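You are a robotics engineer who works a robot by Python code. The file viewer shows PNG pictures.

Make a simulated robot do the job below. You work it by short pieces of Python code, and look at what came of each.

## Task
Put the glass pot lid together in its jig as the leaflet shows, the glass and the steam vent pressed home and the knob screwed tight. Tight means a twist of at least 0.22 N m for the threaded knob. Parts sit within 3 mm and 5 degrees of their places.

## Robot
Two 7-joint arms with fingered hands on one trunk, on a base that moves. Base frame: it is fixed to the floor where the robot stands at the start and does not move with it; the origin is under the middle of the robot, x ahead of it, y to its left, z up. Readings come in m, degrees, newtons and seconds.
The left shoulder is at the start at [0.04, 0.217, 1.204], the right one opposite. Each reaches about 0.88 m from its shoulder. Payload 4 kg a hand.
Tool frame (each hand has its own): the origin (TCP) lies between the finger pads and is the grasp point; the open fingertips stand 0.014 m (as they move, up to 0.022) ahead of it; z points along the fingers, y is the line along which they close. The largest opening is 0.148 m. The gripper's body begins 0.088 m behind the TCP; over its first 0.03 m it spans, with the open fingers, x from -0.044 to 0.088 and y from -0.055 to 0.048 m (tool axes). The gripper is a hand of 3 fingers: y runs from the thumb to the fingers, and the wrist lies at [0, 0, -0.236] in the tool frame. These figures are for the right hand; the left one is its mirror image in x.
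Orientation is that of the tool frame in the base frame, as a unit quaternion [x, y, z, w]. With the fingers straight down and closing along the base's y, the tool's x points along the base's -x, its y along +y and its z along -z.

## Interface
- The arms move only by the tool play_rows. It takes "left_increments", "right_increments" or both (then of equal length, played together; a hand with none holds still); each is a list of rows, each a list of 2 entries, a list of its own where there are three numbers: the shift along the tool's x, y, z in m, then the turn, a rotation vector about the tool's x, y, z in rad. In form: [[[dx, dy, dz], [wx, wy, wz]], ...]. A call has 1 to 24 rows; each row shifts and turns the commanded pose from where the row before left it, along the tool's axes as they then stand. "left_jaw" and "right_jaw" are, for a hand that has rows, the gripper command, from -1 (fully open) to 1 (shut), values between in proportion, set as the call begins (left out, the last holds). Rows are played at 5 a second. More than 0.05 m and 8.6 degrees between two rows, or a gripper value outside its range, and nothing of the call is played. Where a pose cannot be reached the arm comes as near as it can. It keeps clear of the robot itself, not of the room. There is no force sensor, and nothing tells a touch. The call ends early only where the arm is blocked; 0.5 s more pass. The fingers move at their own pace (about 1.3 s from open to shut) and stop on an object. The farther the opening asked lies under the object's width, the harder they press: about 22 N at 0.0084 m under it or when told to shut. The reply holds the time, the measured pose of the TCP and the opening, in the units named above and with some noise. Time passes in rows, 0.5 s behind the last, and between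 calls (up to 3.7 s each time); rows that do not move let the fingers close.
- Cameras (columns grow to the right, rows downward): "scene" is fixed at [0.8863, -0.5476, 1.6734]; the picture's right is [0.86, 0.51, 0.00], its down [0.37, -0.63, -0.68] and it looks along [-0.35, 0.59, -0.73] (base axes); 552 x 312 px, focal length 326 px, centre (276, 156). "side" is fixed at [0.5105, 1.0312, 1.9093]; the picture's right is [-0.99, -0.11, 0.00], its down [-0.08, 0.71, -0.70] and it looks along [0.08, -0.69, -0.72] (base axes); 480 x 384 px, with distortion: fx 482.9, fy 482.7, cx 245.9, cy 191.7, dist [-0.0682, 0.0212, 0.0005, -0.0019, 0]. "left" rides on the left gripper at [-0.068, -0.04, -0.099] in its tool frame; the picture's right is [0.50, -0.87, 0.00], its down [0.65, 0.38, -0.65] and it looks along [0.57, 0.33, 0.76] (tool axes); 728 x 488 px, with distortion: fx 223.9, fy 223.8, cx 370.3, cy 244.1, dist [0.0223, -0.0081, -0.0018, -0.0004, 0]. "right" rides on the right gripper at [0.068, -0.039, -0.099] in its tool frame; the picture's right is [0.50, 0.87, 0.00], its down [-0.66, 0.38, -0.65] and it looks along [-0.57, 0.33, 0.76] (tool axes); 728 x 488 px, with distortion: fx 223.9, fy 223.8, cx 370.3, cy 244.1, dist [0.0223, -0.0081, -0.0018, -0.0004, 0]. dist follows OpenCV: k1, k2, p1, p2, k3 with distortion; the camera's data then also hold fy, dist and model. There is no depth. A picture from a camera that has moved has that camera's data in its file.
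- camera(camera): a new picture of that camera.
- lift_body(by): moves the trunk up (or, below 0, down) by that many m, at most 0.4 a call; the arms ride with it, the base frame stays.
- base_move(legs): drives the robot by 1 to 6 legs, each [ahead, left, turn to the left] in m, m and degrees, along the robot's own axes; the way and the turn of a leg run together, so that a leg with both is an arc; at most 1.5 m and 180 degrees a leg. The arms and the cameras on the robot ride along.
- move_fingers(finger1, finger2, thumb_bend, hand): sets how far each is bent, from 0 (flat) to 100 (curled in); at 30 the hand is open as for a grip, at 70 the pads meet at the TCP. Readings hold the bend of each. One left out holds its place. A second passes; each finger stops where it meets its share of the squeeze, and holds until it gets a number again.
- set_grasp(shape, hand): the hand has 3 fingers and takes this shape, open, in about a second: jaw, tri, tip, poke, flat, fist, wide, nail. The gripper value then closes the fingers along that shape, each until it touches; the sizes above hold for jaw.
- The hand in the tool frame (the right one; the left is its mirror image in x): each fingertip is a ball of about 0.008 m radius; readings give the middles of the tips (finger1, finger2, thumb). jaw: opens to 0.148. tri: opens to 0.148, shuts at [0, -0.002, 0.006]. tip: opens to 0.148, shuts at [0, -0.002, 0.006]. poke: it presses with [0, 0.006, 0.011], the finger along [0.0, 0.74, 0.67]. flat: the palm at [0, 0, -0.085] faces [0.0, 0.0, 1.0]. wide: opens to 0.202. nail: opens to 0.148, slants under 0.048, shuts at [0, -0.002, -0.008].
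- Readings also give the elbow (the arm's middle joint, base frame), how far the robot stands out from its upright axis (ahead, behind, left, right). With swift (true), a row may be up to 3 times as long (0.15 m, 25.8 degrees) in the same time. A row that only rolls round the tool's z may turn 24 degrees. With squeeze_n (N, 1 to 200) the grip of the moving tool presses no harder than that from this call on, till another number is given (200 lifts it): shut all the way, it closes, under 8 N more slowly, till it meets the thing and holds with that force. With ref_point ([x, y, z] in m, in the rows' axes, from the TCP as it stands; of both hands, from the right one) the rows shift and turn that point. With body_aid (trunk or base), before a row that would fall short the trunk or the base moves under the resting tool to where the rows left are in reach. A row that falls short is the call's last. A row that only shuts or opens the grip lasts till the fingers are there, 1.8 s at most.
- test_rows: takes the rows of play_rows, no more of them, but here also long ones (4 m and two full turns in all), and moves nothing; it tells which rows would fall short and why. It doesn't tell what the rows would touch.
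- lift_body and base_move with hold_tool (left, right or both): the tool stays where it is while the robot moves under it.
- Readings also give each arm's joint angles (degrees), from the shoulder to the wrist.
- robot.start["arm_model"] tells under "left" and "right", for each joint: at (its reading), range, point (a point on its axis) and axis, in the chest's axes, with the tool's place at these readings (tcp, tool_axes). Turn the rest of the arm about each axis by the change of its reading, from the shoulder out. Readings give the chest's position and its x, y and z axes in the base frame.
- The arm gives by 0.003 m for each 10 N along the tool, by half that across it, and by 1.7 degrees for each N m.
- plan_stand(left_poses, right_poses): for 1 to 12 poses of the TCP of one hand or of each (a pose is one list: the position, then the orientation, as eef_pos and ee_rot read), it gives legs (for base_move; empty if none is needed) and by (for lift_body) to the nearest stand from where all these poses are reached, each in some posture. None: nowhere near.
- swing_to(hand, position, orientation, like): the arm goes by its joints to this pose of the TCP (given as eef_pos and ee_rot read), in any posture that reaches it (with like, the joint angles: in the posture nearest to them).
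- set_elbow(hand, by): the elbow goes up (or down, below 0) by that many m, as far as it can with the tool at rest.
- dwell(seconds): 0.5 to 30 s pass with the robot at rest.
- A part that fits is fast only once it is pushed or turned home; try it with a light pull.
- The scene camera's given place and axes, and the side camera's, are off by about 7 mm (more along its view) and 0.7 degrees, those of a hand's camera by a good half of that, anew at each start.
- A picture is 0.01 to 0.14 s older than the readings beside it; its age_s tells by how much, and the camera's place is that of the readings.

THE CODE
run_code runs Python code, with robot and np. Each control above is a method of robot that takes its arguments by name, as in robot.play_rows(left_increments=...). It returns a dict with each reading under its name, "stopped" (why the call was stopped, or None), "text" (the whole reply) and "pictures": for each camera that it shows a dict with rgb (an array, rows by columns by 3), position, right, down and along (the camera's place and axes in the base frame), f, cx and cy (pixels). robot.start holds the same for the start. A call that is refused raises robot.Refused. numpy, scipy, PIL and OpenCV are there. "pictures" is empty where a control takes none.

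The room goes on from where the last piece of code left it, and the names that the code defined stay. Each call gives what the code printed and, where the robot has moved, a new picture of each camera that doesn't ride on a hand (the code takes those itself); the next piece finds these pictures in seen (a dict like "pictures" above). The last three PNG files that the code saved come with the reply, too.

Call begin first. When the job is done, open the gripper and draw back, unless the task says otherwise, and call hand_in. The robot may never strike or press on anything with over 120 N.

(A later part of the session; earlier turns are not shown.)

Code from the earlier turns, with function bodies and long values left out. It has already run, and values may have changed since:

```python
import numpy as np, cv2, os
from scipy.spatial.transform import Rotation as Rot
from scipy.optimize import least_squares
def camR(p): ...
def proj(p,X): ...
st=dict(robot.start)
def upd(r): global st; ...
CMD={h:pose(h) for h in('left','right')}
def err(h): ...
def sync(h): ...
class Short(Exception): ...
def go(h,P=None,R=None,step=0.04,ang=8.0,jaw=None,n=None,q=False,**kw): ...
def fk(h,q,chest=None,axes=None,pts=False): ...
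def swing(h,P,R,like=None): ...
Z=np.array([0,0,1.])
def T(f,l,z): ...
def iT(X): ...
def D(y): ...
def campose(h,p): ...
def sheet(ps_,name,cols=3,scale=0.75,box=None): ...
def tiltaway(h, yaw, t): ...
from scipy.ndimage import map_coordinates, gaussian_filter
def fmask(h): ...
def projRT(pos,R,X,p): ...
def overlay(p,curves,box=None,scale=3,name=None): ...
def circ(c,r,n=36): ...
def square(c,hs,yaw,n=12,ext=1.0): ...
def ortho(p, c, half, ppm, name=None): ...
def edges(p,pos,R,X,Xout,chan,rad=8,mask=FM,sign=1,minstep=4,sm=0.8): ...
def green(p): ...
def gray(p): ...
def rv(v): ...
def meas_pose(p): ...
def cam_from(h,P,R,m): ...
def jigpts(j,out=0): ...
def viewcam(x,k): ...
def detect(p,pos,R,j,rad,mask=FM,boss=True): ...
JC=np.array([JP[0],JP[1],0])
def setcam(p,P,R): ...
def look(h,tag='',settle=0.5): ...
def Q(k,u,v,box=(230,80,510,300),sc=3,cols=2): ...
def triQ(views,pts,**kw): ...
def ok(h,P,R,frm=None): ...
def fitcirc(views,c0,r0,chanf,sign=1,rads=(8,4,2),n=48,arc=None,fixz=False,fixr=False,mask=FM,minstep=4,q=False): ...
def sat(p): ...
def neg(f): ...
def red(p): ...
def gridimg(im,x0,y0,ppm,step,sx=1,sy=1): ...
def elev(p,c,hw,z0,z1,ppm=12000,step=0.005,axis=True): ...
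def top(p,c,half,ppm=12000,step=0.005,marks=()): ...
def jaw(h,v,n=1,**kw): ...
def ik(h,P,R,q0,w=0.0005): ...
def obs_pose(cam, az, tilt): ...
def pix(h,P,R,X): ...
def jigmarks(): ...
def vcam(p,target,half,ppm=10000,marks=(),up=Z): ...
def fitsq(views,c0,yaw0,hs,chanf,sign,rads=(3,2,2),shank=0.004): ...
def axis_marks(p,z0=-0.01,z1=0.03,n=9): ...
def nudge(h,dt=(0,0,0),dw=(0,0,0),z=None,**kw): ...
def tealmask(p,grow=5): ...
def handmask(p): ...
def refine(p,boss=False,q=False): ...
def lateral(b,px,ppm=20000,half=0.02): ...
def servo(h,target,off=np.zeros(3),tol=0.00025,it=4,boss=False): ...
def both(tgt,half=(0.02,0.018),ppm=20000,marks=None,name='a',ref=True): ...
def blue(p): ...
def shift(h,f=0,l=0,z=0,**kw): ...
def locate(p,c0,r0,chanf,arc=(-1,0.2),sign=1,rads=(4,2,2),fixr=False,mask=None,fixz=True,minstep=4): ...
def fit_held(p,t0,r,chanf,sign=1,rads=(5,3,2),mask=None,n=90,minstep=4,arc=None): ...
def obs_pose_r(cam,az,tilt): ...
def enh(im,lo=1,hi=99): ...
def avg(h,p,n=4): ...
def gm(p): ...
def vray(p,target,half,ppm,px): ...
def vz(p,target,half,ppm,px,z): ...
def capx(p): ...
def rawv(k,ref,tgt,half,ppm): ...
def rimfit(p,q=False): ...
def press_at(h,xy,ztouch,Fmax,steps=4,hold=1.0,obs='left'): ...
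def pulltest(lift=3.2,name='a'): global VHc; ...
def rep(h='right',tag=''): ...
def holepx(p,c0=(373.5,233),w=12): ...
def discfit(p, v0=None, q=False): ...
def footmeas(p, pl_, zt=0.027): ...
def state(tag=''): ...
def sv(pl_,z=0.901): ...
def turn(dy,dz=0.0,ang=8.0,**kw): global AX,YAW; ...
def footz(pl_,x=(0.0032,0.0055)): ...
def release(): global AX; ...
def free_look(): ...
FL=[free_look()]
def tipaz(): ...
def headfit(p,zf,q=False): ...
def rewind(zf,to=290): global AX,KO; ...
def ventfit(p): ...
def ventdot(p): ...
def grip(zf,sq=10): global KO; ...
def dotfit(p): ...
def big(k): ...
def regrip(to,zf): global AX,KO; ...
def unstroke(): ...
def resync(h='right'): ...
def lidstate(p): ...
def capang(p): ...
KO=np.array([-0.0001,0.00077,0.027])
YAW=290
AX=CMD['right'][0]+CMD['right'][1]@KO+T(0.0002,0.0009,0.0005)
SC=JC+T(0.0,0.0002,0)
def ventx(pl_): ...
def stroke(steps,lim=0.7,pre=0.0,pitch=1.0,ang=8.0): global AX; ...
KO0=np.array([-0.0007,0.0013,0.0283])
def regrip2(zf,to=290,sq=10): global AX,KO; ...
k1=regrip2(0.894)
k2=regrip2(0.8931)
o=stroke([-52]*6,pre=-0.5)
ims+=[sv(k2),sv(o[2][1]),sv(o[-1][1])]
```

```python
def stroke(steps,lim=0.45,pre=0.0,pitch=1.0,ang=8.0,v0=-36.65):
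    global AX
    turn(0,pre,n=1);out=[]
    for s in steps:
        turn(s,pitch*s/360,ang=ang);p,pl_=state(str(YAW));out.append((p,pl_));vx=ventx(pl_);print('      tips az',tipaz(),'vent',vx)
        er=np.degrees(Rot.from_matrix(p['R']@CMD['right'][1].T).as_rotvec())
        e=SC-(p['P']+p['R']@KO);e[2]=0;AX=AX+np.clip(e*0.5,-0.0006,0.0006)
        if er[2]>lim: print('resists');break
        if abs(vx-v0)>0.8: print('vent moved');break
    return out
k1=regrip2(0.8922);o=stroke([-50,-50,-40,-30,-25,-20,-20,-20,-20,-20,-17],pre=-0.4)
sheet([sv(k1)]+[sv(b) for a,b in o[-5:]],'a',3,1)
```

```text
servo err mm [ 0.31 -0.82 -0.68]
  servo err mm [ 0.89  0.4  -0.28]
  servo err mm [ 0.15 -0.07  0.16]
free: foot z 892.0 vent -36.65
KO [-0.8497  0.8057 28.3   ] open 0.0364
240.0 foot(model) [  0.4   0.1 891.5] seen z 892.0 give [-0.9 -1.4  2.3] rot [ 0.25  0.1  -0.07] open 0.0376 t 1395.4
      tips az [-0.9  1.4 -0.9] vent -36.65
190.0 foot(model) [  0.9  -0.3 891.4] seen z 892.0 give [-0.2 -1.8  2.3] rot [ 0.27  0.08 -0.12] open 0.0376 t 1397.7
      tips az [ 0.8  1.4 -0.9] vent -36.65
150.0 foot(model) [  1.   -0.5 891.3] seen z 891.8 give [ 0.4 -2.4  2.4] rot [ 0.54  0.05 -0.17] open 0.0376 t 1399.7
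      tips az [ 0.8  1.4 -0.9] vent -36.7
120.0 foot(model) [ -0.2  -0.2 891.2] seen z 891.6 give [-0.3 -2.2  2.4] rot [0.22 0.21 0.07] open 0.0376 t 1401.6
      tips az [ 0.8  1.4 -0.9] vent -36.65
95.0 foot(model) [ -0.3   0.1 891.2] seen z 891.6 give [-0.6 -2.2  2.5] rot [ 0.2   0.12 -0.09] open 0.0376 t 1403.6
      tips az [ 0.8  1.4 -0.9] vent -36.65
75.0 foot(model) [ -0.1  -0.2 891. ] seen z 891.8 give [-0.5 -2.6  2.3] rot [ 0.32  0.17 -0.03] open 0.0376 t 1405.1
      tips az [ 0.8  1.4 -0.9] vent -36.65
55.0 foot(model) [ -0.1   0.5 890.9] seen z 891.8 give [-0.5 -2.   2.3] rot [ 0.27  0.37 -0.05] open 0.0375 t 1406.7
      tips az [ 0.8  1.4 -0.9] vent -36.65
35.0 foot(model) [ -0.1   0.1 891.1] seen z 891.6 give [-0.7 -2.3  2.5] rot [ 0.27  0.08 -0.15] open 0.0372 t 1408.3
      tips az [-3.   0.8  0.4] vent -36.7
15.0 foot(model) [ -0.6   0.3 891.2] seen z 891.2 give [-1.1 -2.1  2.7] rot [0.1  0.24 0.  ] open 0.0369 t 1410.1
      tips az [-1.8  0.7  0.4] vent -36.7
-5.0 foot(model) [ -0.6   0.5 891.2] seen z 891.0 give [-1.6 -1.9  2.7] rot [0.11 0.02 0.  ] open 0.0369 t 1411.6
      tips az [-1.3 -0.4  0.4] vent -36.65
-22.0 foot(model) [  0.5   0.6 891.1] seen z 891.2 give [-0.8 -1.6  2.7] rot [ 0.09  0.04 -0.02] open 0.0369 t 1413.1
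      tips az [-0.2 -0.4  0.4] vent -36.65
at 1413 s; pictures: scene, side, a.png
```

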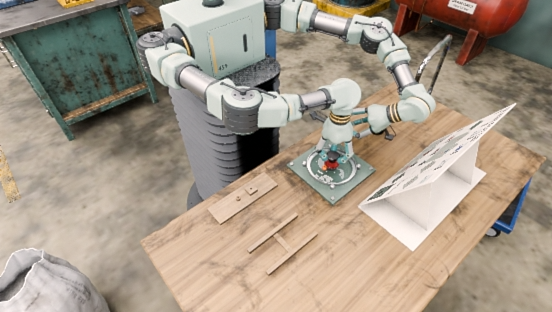

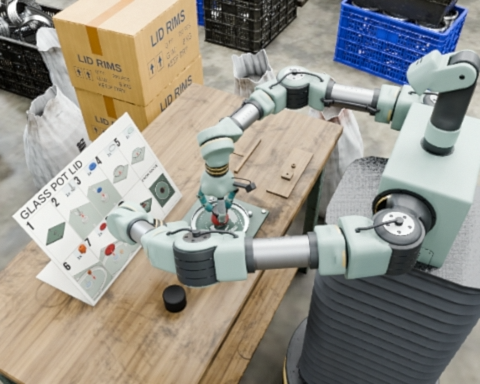

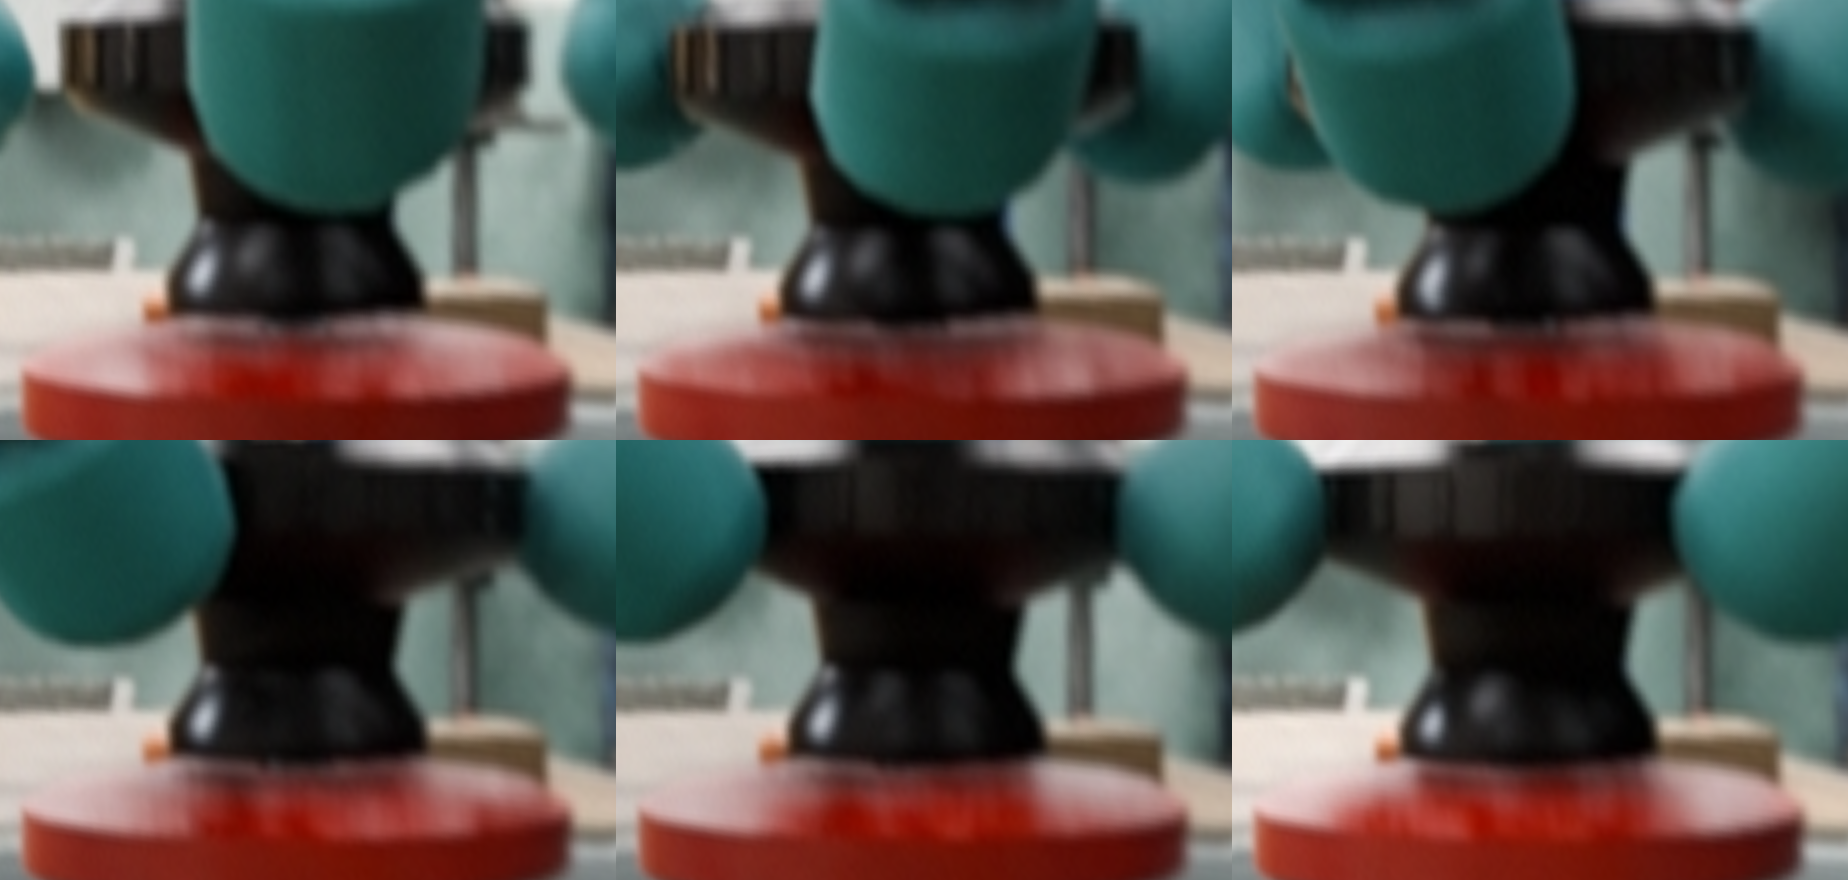

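```python
k1=regrip2(0.8912);o=stroke([-25]*2+[-20]*13,pre=-0.4)
sheet([sv(k1)]+[sv(b) for a,b in o[-5:]],'a',3,1)
```

```text
servo err mm [ 0.43 -0.41 -2.14]
  servo err mm [ 0.15 -0.02  0.12]
free: foot z 890.4 vent -36.7
KO [-0.3933  0.7568 28.3   ] open 0.0379
265.0 foot(model) [ -0.1  -0.2 890.4] seen z 890.5 give [-1.6 -2.   3.6] rot [ 0.41 -0.12 -0.37] open 0.0378 t 1431.0
      tips az [-0.9  2.4 -1.5] vent -36.7
240.0 foot(model) [  0.4   0.5 890.1] seen z 890.4 give [-1.2 -1.6  3.4] rot [ 0.48 -0.21 -0.18] open 0.0377 t 1432.7
      tips az [-0.9  2.4 -1.5] vent -37.0
220.0 foot(model) [  0.4   0.4 890.4] seen z 890.8 give [-0.8 -1.4  3.7] rot [ 0.36  0.14 -0.16] open 0.0377 t 1434.2
      tips az [-0.9  2.4 -1.5] vent -36.7
200.0 foot(model) [ -0.1   0.6 890. ] seen z 890.6 give [-1.2 -1.1  3.3] rot [ 0.34 -0.03 -0.09] open 0.0378 t 1435.7
      tips az [-0.9  2.4 -0.5] vent -36.7
180.0 foot(model) [  0.4   0.2 890.3] seen z 890.4 give [-0.7 -1.3  3.7] rot [ 0.21  0.02 -0.24] open 0.0378 t 1437.4
      tips az [-0.9  2.4 -0.5] vent -36.75
160.0 foot(model) [  0.2   0.1 890.2] seen z 890.5 give [-0.7 -1.4  3.6] rot [ 0.27  0.08 -0.18] open 0.0378 t 1439.1
      tips az [-0.9  2.4 -0.5] vent -36.75
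140.0 foot(model) [ -0.3  -0.4 890.1] seen z 890.4 give [-1.1 -1.9  3.6] rot [ 0.18  0.02 -0.27] open 0.0378 t 1441.1
      tips az [-0.9  2.4 -0.5] vent -36.8
120.0 foot(model) [ -0.   -0.1 890.1] seen z 890.4 give [-1.1 -1.8  3.7] rot [-0.03 -0.04 -0.43] open 0.0378 t 1442.7
      tips az [-0.9  2.4 -0.5] vent -36.7
100.0 foot(model) [ -0.4   0.  890.5] seen z 890.7 give [-1.4 -1.9  4.1] rot [ 0.09  0.03 -0.14] open 0.0378 t 1444.3
      tips az [-0.9  2.4 -0.5] vent -36.7
80.0 foot(model) [ -0.2  -0.2 890. ] seen z 890.6 give [-1.3 -2.2  3.6] rot [ 0.29  0.21 -0.17] open 0.0378 t 1445.8
      tips az [-0.9  2.4 -0.5] vent -36.7
60.0 foot(model) [ -0.2  -0.5 890. ] seen z 890.0 give [-1.5 -2.7  3.7] rot [ 0.21  0.03 -0.12] open 0.0378 t 1447.3
      tips az [-0.9  2.4 -0.5] vent -36.75
40.0 foot(model) [ -0.6   0.3 890.1] seen z 890.0 give [-1.9 -2.3  3.9] rot [ 0.42  0.06 -0.37] open 0.0378 t 1449.0
      tips az [-0.9  2.4 -0.5] vent -36.75
20.0 foot(model) [ -0.7   0.3 890.2] seen z 890.2 give [-2.5 -2.2  4. ] rot [ 0.13 -0.11 -0.22] open 0.038 t 1450.7
      tips az [-0.9  2.4 -0.5] vent -36.6
0.0 foot(model) [ -0.1  -0.1 890. ] seen z 890.2 give [-2.2 -2.6  3.9] rot [ 0.26 -0.16 -0.22] open 0.038 t 1452.2
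      tips az [-0.9 -0.2 -0.5] vent -36.7
-20.0 foot(model) [  0.    0.8 890.6] seen z 890.6 give [-2.2 -1.8  4.5] rot [ 0.15 -0.19 -0.25] open 0.038 t 1454.3
      tips az [-0.9 -0.2 -0.5] vent -36.75
at 1454 s; pictures: scene, side, a.png
```

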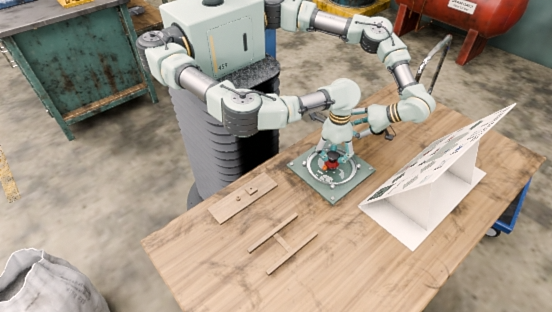

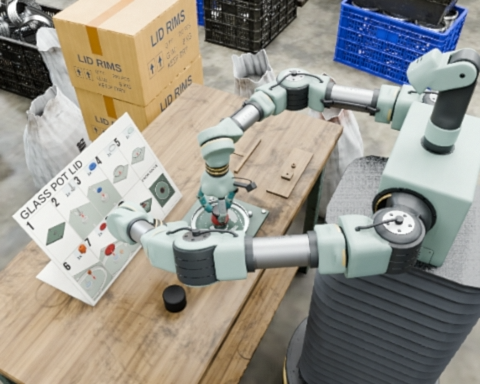

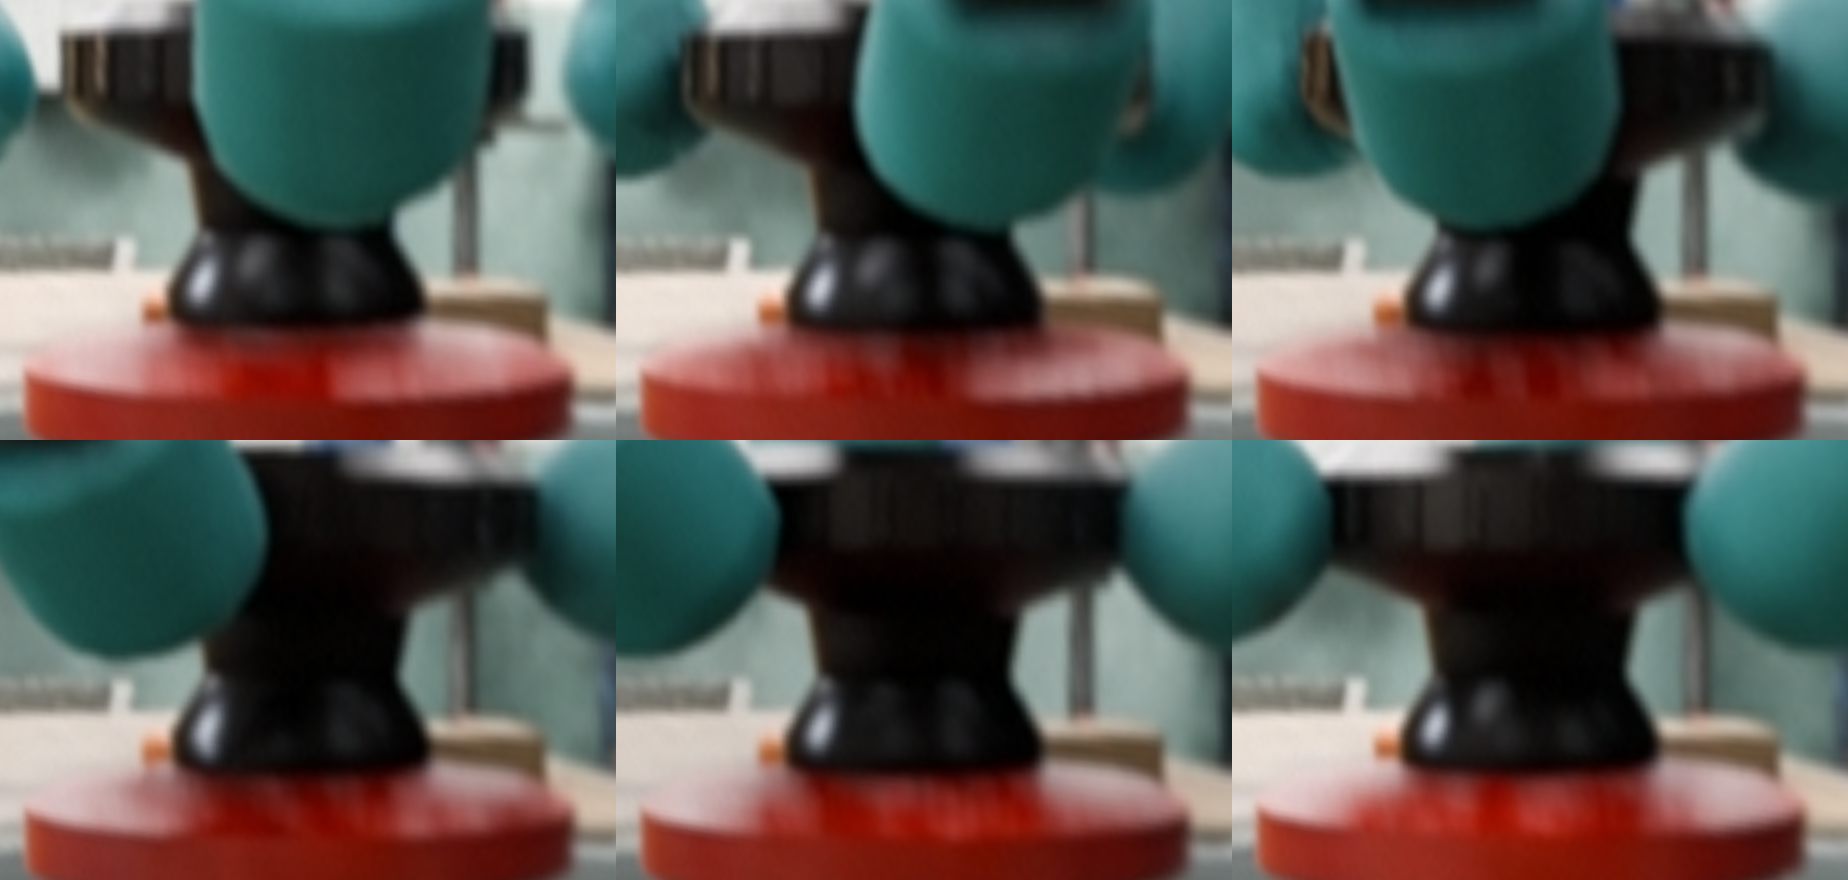

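```python
def knurl(p,zf=0.8903):
    # unwrap the near side of the band in the hand camera, in tool azimuth
    c=p['P']+p['R']@np.array([KO[0],KO[1],0]);c[2]=0
    d=p['position']-c;a0=np.arctan2(d[1],d[0]);A=a0+np.radians(np.linspace(-45,45,540))
    Zs=zf+np.linspace(0.028,0.015,78)
    X=np.stack([c[0]+0.0213*np.cos(A)[None]+0*Zs[:,None],c[1]+0.0213*np.sin(A)[None]+0*Zs[:,None],Zs[:,None]+0*A[None]],-1)
    uv=proj(p,X.reshape(-1,3)).reshape(len(Zs),len(A),2).astype(np.float32)
    im=cv2.remap(p['rgb'],uv[...,0],uv[...,1],cv2.INTER_CUBIC)
    return np.clip((im/255.)**0.6*330,0,255).astype(np.uint8)
sheet([knurl(a) for a,b in o],'a',1,1.5)
```

```text
at 1454 s; pictures: a.png
```

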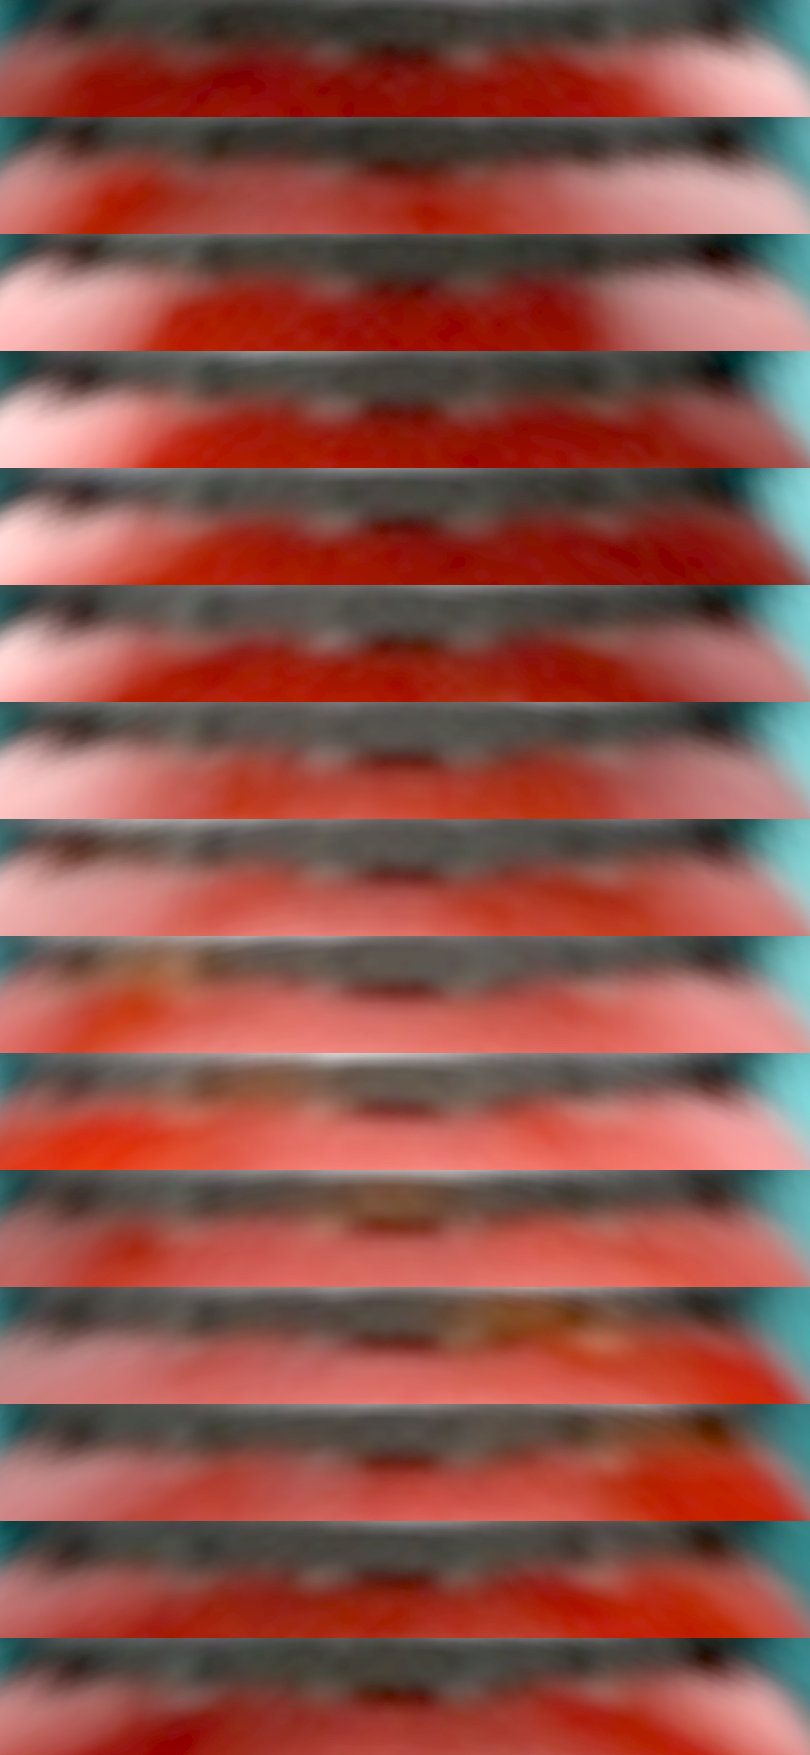

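```python
k1=regrip2(0.8904)
p,pl_=state('start');o=[(p,pl_)]
e0=np.degrees(Rot.from_matrix(p['R']@CMD['right'][1].T).as_rotvec())[2]
o+=stroke([-20]*8,pre=-0.2,pitch=0.6,lim=e0+0.45)
sheet([knurl(a) for a,b in o],'a',1,1.5)
sheet([sv(k1)]+[sv(b) for a,b in o[-2:]],'b',3,1)
```

```text
servo err mm [ 0.1  -0.46 -1.01]
  servo err mm [ 0.06 -0.09 -0.55]
  servo err mm [-0.03  0.38 -0.17]
free: foot z 890.0 vent -37.35
KO [-0.6942  1.1607 28.3   ] open 0.0393
start foot(model) [ -0.1  -0.1 890.2] seen z 890.0 give [-2.  -1.9  4.8] rot [ 0.48  0.25 -0.58] open 0.0393 t 1470.3
270.0 foot(model) [ -0.    0.1 889.7] seen z 889.8 give [-2.2 -1.8  4.5] rot [ 0.43  0.13 -0.17] open 0.0393 t 1472.2
      tips az [-0.8 -0.7  0.2] vent -37.3
250.0 foot(model) [  0.5   0.6 889.6] seen z 889.8 give [-1.6 -1.3  4.5] rot [ 0.39  0.23 -0.26] open 0.0393 t 1473.7
      tips az [-0.8 -0.7  0.2] vent -37.3
230.0 foot(model) [  0.3   0.  889.6] seen z 890.2 give [-1.6 -1.8  4.5] rot [ 0.53  0.08 -0.33] open 0.0393 t 1475.3
      tips az [-0.8 -0.7  0.2] vent -37.35
210.0 foot(model) [  0.2   0.  889.8] seen z 890.1 give [-1.5 -1.8  4.7] rot [ 0.43  0.11 -0.21] open 0.0389 t 1476.9
      tips az [-0.8  2.   0.2] vent -37.3
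190.0 foot(model) [  0.3   0.2 889.6] seen z 890.0 give [-1.4 -1.7  4.5] rot [ 0.29  0.02 -0.27] open 0.0387 t 1478.5
      tips az [-0.8  0.5  0.2] vent -37.05
170.0 foot(model) [  0.3  -0.  889.8] seen z 889.7 give [-1.2 -1.8  4.7] rot [ 0.2   0.04 -0.2 ] open 0.039 t 1480.1
      tips az [-0.8 -0.4  0.2] vent -37.05
150.0 foot(model) [  0.2  -0.3 889.6] seen z 889.9 give [-1.1 -2.2  4.6] rot [ 0.19  0.13 -0.15] open 0.039 t 1481.6
      tips az [-0.8  0.5  0.2] vent -37.0
130.0 foot(model) [ -0.   -0.2 889.8] seen z 889.8 give [-1.3 -2.4  4.8] rot [ 0.22 -0.09 -0.32] open 0.0387 t 1483.2
      tips az [-0.8 -1.8  0.2] vent -37.3
at 1483 s; pictures: scene, side, a.png, b.png
```

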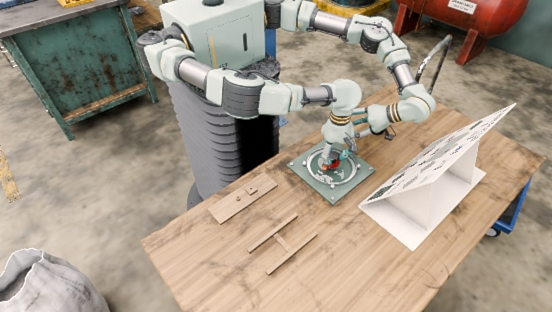

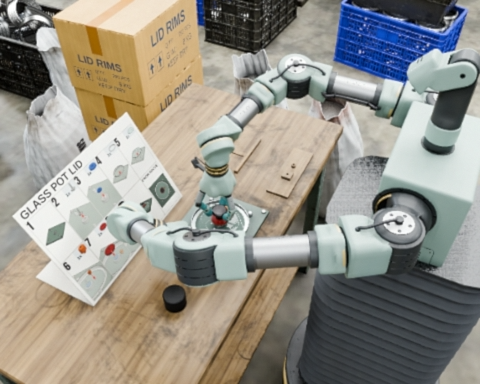

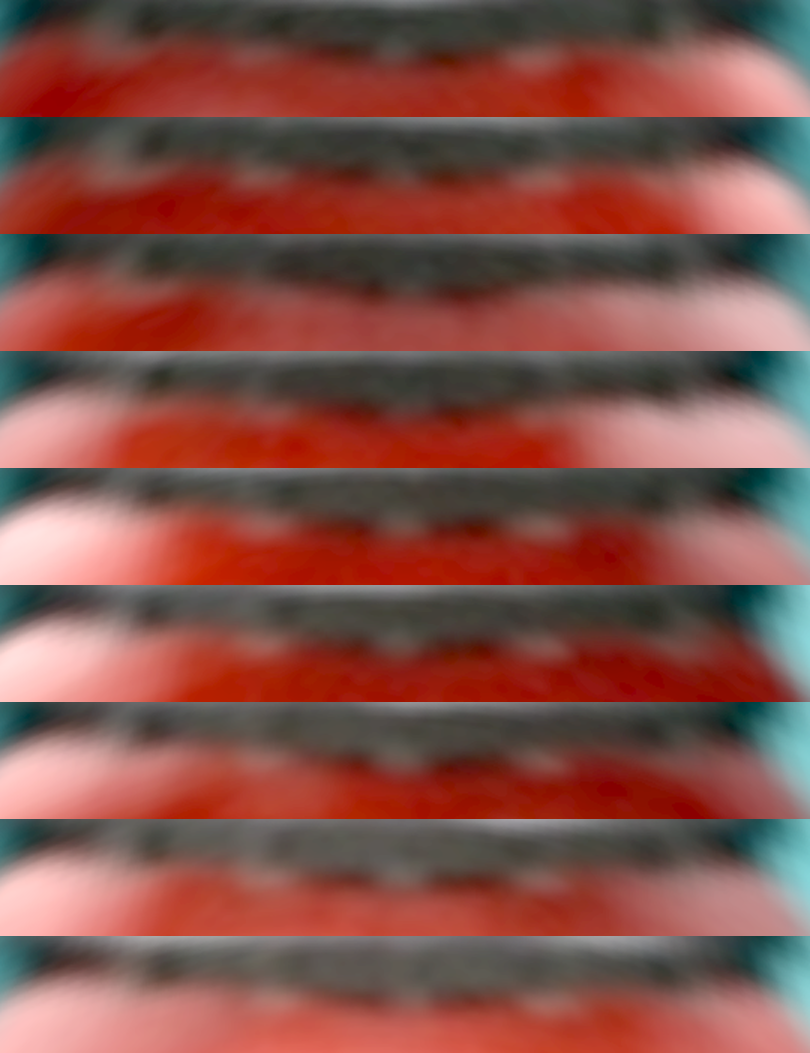

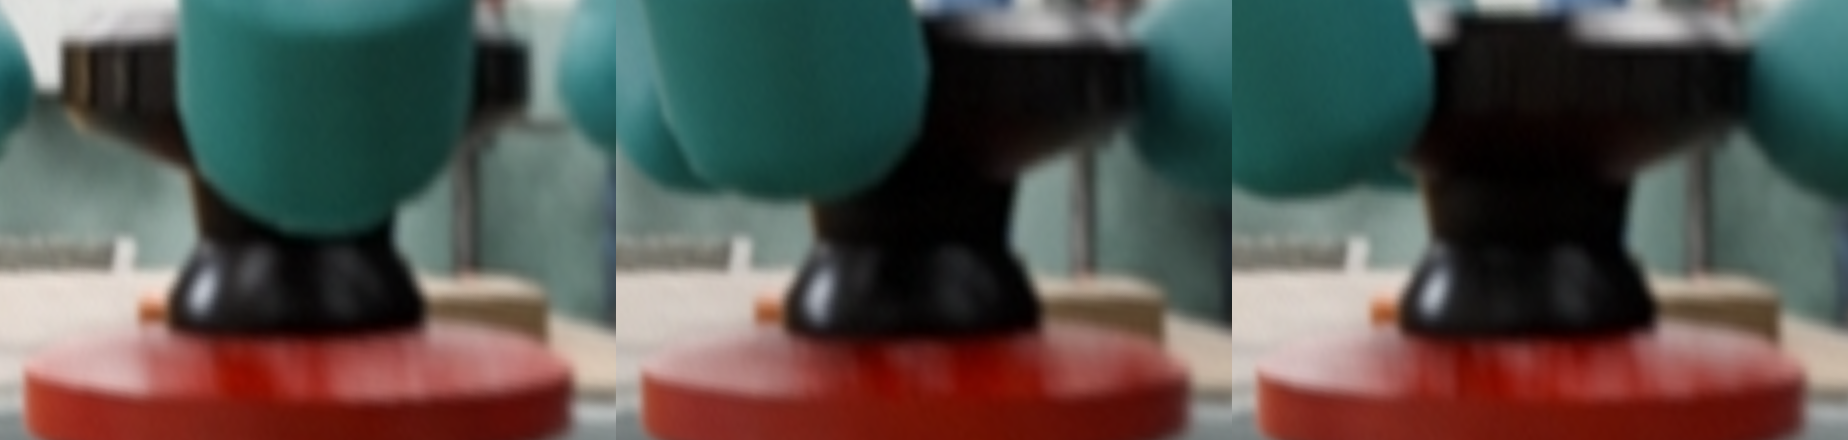

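```python
o2=stroke([-15]*10,pre=0,pitch=0.3,lim=0.15,v0=-37.2)
sheet([knurl(a) for a,b in o[-1:]+o2],'a',1,1.5)
sheet([vcam(k,JC+Z*0.881,(0.03,0.018),15000) for k in (FL[1],k1,o[-1][1],o2[-1][1])],'b',2,1)
```

```text
115.0 foot(model) [ -0.   -0.3 889.9] seen z 890.1 give [-1.3 -2.6  4.9] rot [ 0.07 -0.03 -0.45] open 0.0382 t 1484.8
      tips az [-0.8  1.   0.2] vent -37.35
100.0 foot(model) [ -0.5   0.  890.1] seen z 890.1 give [-1.9 -2.6  5.2] rot [-0.01 -0.29 -0.35] open 0.0382 t 1486.3
      tips az [-1.   1.  -1.3] vent -37.05
85.0 foot(model) [ -0.3  -0.1 889.9] seen z 890.1 give [-1.8 -2.7  5. ] rot [-0.    0.05 -0.26] open 0.0381 t 1487.6
      tips az [-1.  -2.1  0.7] vent -37.05
70.0 foot(model) [  0.    0.4 889.7] seen z 889.8 give [-1.7 -2.3  4.8] rot [ 0.02 -0.02 -0.28] open 0.0381 t 1489.0
      tips az [-1.  -2.1  0.7] vent -37.25
55.0 foot(model) [ -0.4   0.4 889.7] seen z 889.6 give [-2.2 -2.3  4.7] rot [ 0.12 -0.29 -0.21] open 0.0386 t 1490.5
      tips az [ 1.   0.1 -0.2] vent -37.0
40.0 foot(model) [ -0.1   0.2 889.7] seen z 889.7 give [-1.9 -2.5  4.8] rot [ 0.34  0.06 -0.07] open 0.0387 t 1491.8
      tips az [ 1.   0.1 -0.2] vent -37.0
25.0 foot(model) [ -0.1   0.1 889.6] seen z 889.8 give [-2.1 -2.5  4.7] rot [ 0.1   0.05 -0.02] open 0.039 t 1493.2
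      tips az [ 1.  -2.   0.9] vent -37.0
10.0 foot(model) [ -0.2   0.6 889.5] seen z 889.9 give [-2.4 -2.1  4.7] rot [ 0.12 -0.25  0.05] open 0.0395 t 1494.6
      tips az [ 1.  -0.8 -0.4] vent -36.7
-5.0 foot(model) [ -0.1   0.4 889.6] seen z 890.0 give [-2.2 -2.2  4.7] rot [0.28 0.03 0.05] open 0.0393 t 1496.0
      tips az [ 1.  -0.8 -0.4] vent -36.35
vent moved
at 1496 s; pictures: scene, side, a.png, b.png
```

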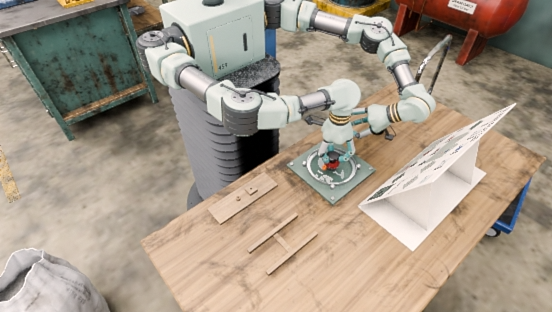

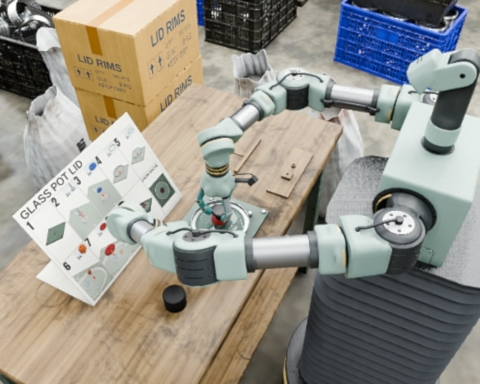

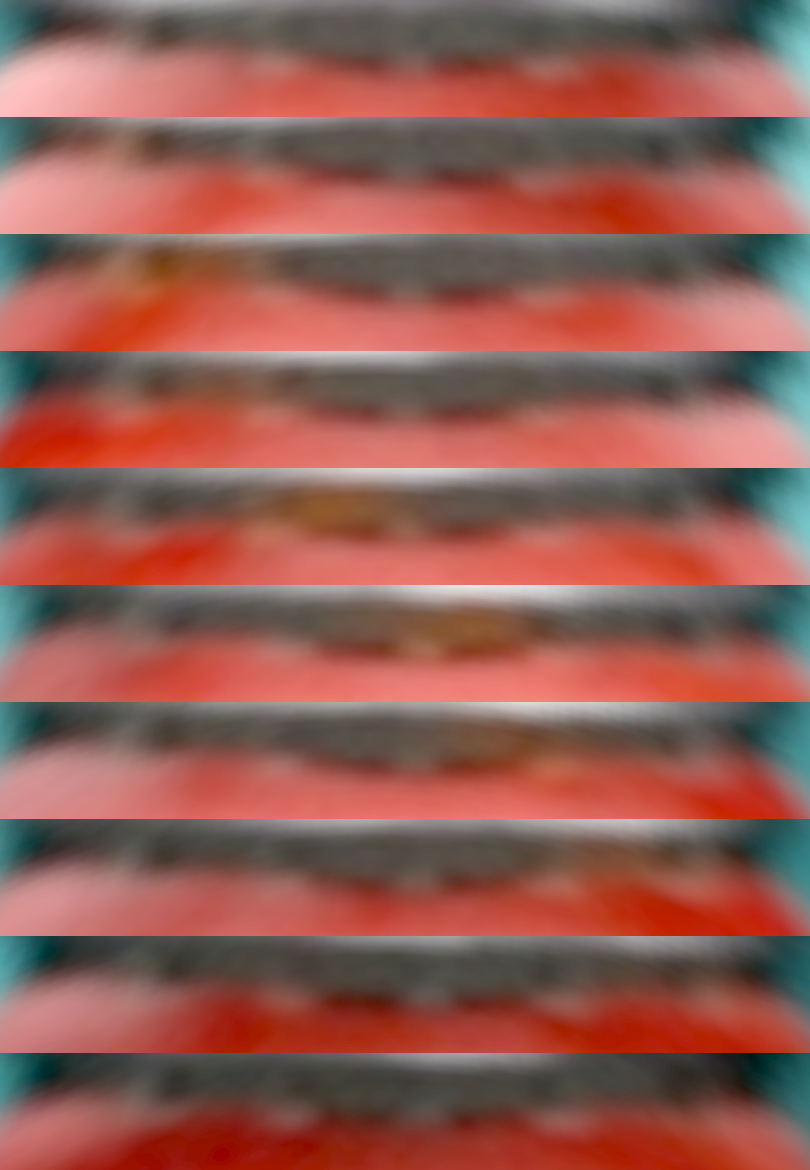

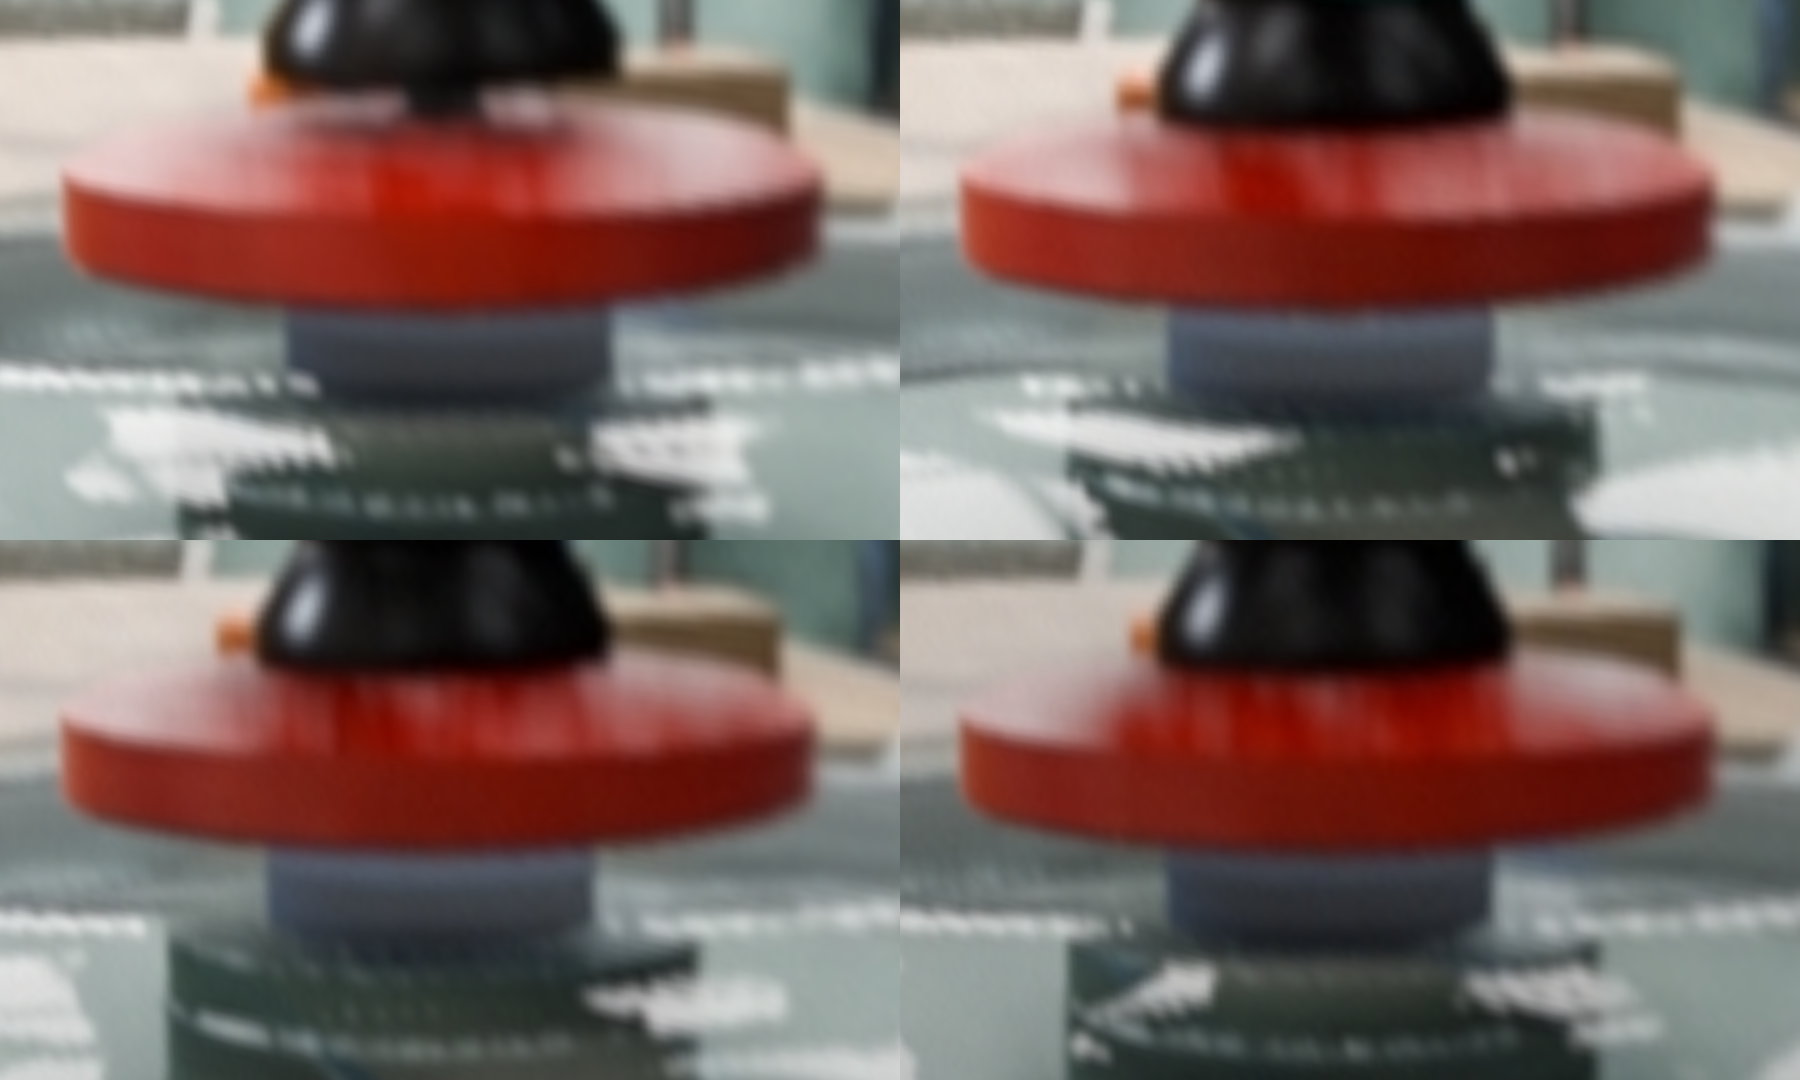

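```python
o3=stroke([-7]*4,pre=0,pitch=0.0,lim=0.8,v0=-36.2)
sheet([knurl(a) for a,b in o2[-1:]+o3],'a',1,1.5)
print(st['right_joint angles'])
```

```text
-12.0 foot(model) [ -0.3   0.5 889.6] seen z 890.1 give [-2.5 -1.9  4.7] rot [ 0.16  0.03 -0.14] open 0.0394 t 1497.5
      tips az [ 1.   0.9 -0.4] vent -35.65
-19.0 foot(model) [  0.1   0.8 889.5] seen z 890.0 give [-2.2 -1.4  4.6] rot [ 0.02  0.16 -0.1 ] open 0.0399 t 1498.6
      tips az [ 1.   0.9 -0.4] vent -35.7
-26.0 foot(model) [  0.3   0.5 889.4] seen z 890.1 give [-1.9 -1.5  4.5] rot [0.11 0.1  0.08] open 0.04 t 1499.8
      tips az [-0.8 -0.7 -0.4] vent -35.3
vent moved
[87.4, -0.7, -92.6, 76.0, -125.2, 104.8, 159.9]
at 1500 s; pictures: scene, side, a.png
```

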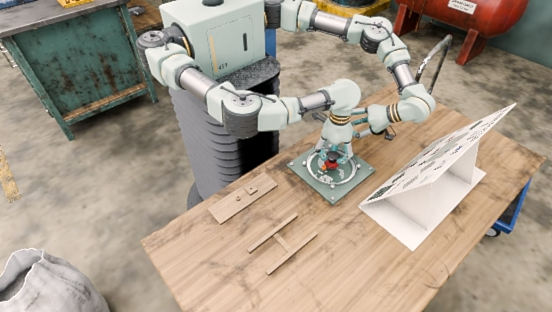

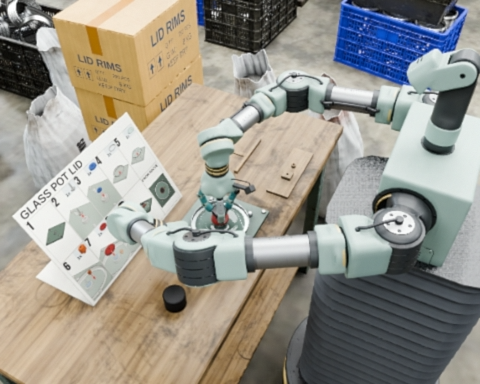

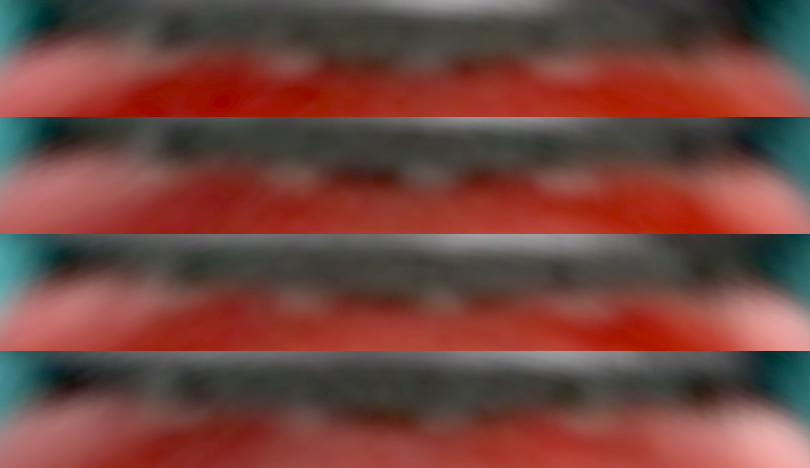

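```python
def relrot(pa,pb):
    """small rigid motion of the hand between two pictures, from features on the jig plate, table and room (rotation about the tool axis, deg, + = anticlockwise from above)"""
    ga=cv2.cvtColor(pa['rgb'],cv2.COLOR_RGB2GRAY);gb=cv2.cvtColor(pb['rgb'],cv2.COLOR_RGB2GRAY)
    m=~(handmask(pa)|handmask(pb));m=cv2.erode(m.astype(np.uint8),np.ones((21,21),np.uint8))
    lid=proj(pa,circ(JC+Z*0.875,0.083,60));cv2.fillPoly(m,[lid.round().astype(np.int32)],0)
    pts=cv2.goodFeaturesToTrack(ga,400,0.01,7,mask=m)
    def nrm(g): g=g.astype(np.float32);g=g-cv2.GaussianBlur(g,(0,0),8);return np.clip(g*3+128,0,255).astype(np.uint8)
    nx,s,er=cv2.calcOpticalFlowPyrLK(nrm(ga),nrm(gb),pts,None,winSize=(21,21),maxLevel=2)
    A=pts[s.ravel()==1].reshape(-1,2);B=nx[s.ravel()==1].reshape(-1,2)
    K=np.array([[223.9,0,370.3],[0,223.8,244.1],[0,0,1]]);dist=np.array([0.0223,-0.0081,-0.0018,-0.0004,0])
    Rc=camR(pa);ra=np.c_[cv2.undistortPoints(A[:,None],K,dist).reshape(-1,2),np.ones(len(A))]@Rc.T
    t=np.where(ra[:,2]<-0.05,(0.856-pa['position'][2])/np.minimum(ra[:,2],-1e-3),3.0);X=pa['position']+ra*t[:,None]
    tb=np.array([iT(x) for x in X]);good=(tb[:,0]>0.44)&(tb[:,0]<0.74)&(np.abs(tb[:,1]-0.35)<0.5)&(ra[:,2]<-0.05)
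    X,A,B=X[good],A[good],B[good];base=projRT(pa['position'],Rc,X,pa)
    def rs(d):
        R=rv(d[3:]);pos=pa['P']+d[:3]+R@(pa['position']-pa['P'])
        return ((projRT(pos,R@Rc,X,pa)-base)-(B-A)).ravel()
    s=least_squares(rs,np.zeros(6),loss='cauchy',f_scale=0.2,x_scale=1e-3)
    print('n',len(X),'med',np.median(abs(s.fun)).round(3),'shift mm',(iT(s.x[:3])*1000).round(2),'rot deg',np.degrees(s.x[3:]).round(3))
    return np.degrees(s.x[5])
def springback():
    pa=look('right');avg('right',pa,3);la=look('left',settle=0);ja=st['right_joint angles']
    jaw('right',0.15,n=3)
    pb=look('right',settle=0.8);avg('right',pb,3);lb=look('left',settle=0)
    r=relrot(pa,pb);print('twist ~',round(-r/1.7,3),'N m   vent',ventx(la),'->',ventx(lb),'j7',ja[-1],st['right_joint angles'][-1])
    return pa,pb,la,lb
SB=springback()
sheet([sv(SB[2]),sv(SB[3])],'a',2,1)
```

```text
frame diff 12.227524695250105
frame diff 3.7965334699453552
n 44 med 0.103 shift mm [-0.74 -0.3   0.31] rot deg [-0.004 -0.105 -0.45 ]
twist ~ 0.264 N m   vent -35.6 -> -35.45 j7 159.9 160.4
at 1503 s; pictures: scene, side, a.png
```

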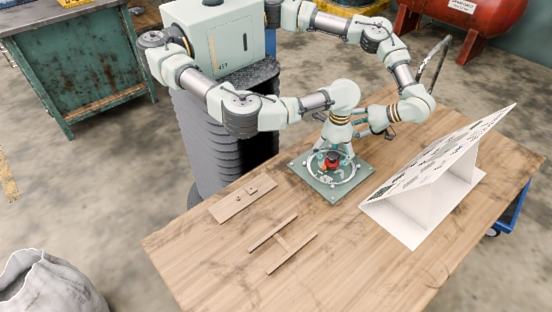

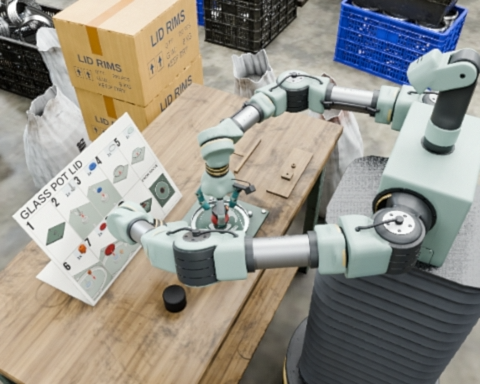

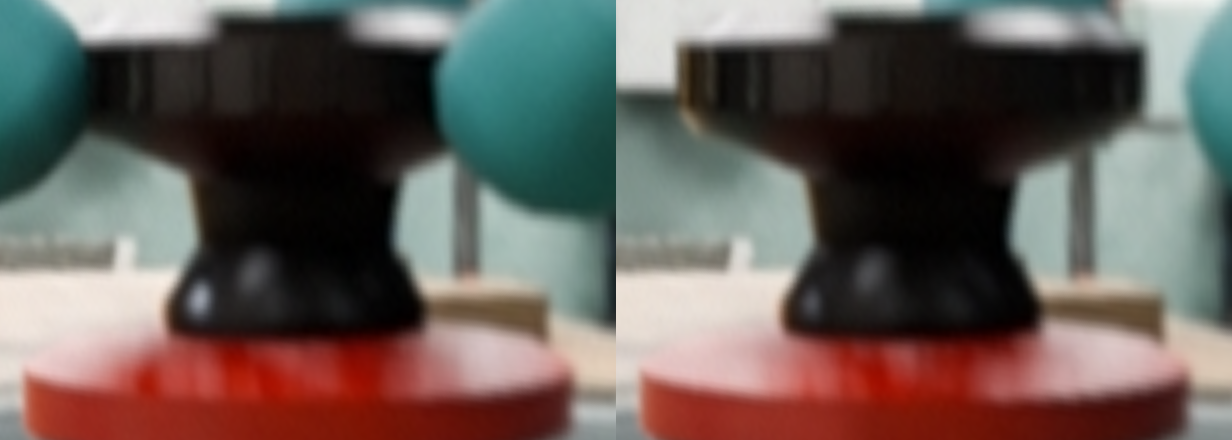

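```python
go('right',CMD['right'][0]+Z*0.03,step=0.01,q=True)
for y in (20,60,100):
    YAW=y;go('right',None,D(y),q=True);p=look('right');refine(p,q=True);lidstate(p)
p=resync()
sheet([top(p,JC+Z*0.875,0.11,ppm=4500,step=0.02)],'a',1,1)
```

```text
dot [ -0.2 -36.7] cap [ -0.47 -36.85] rim [-0.16 -0.05] angle -0.1 -0.5
dot [ -0.35 -36.1 ] cap [ -0.37 -36.71] rim [0.12 0.32] angle -0.7 -0.8
dot [ -0.9  -36.45] cap [ -0.53 -36.72] rim [0.32 0.12] angle -1.9 -1.3
resync [-1.9 -1.6  5.3] [ 0.    0.13 -0.52]
at 1510 s; pictures: scene, side, a.png
```

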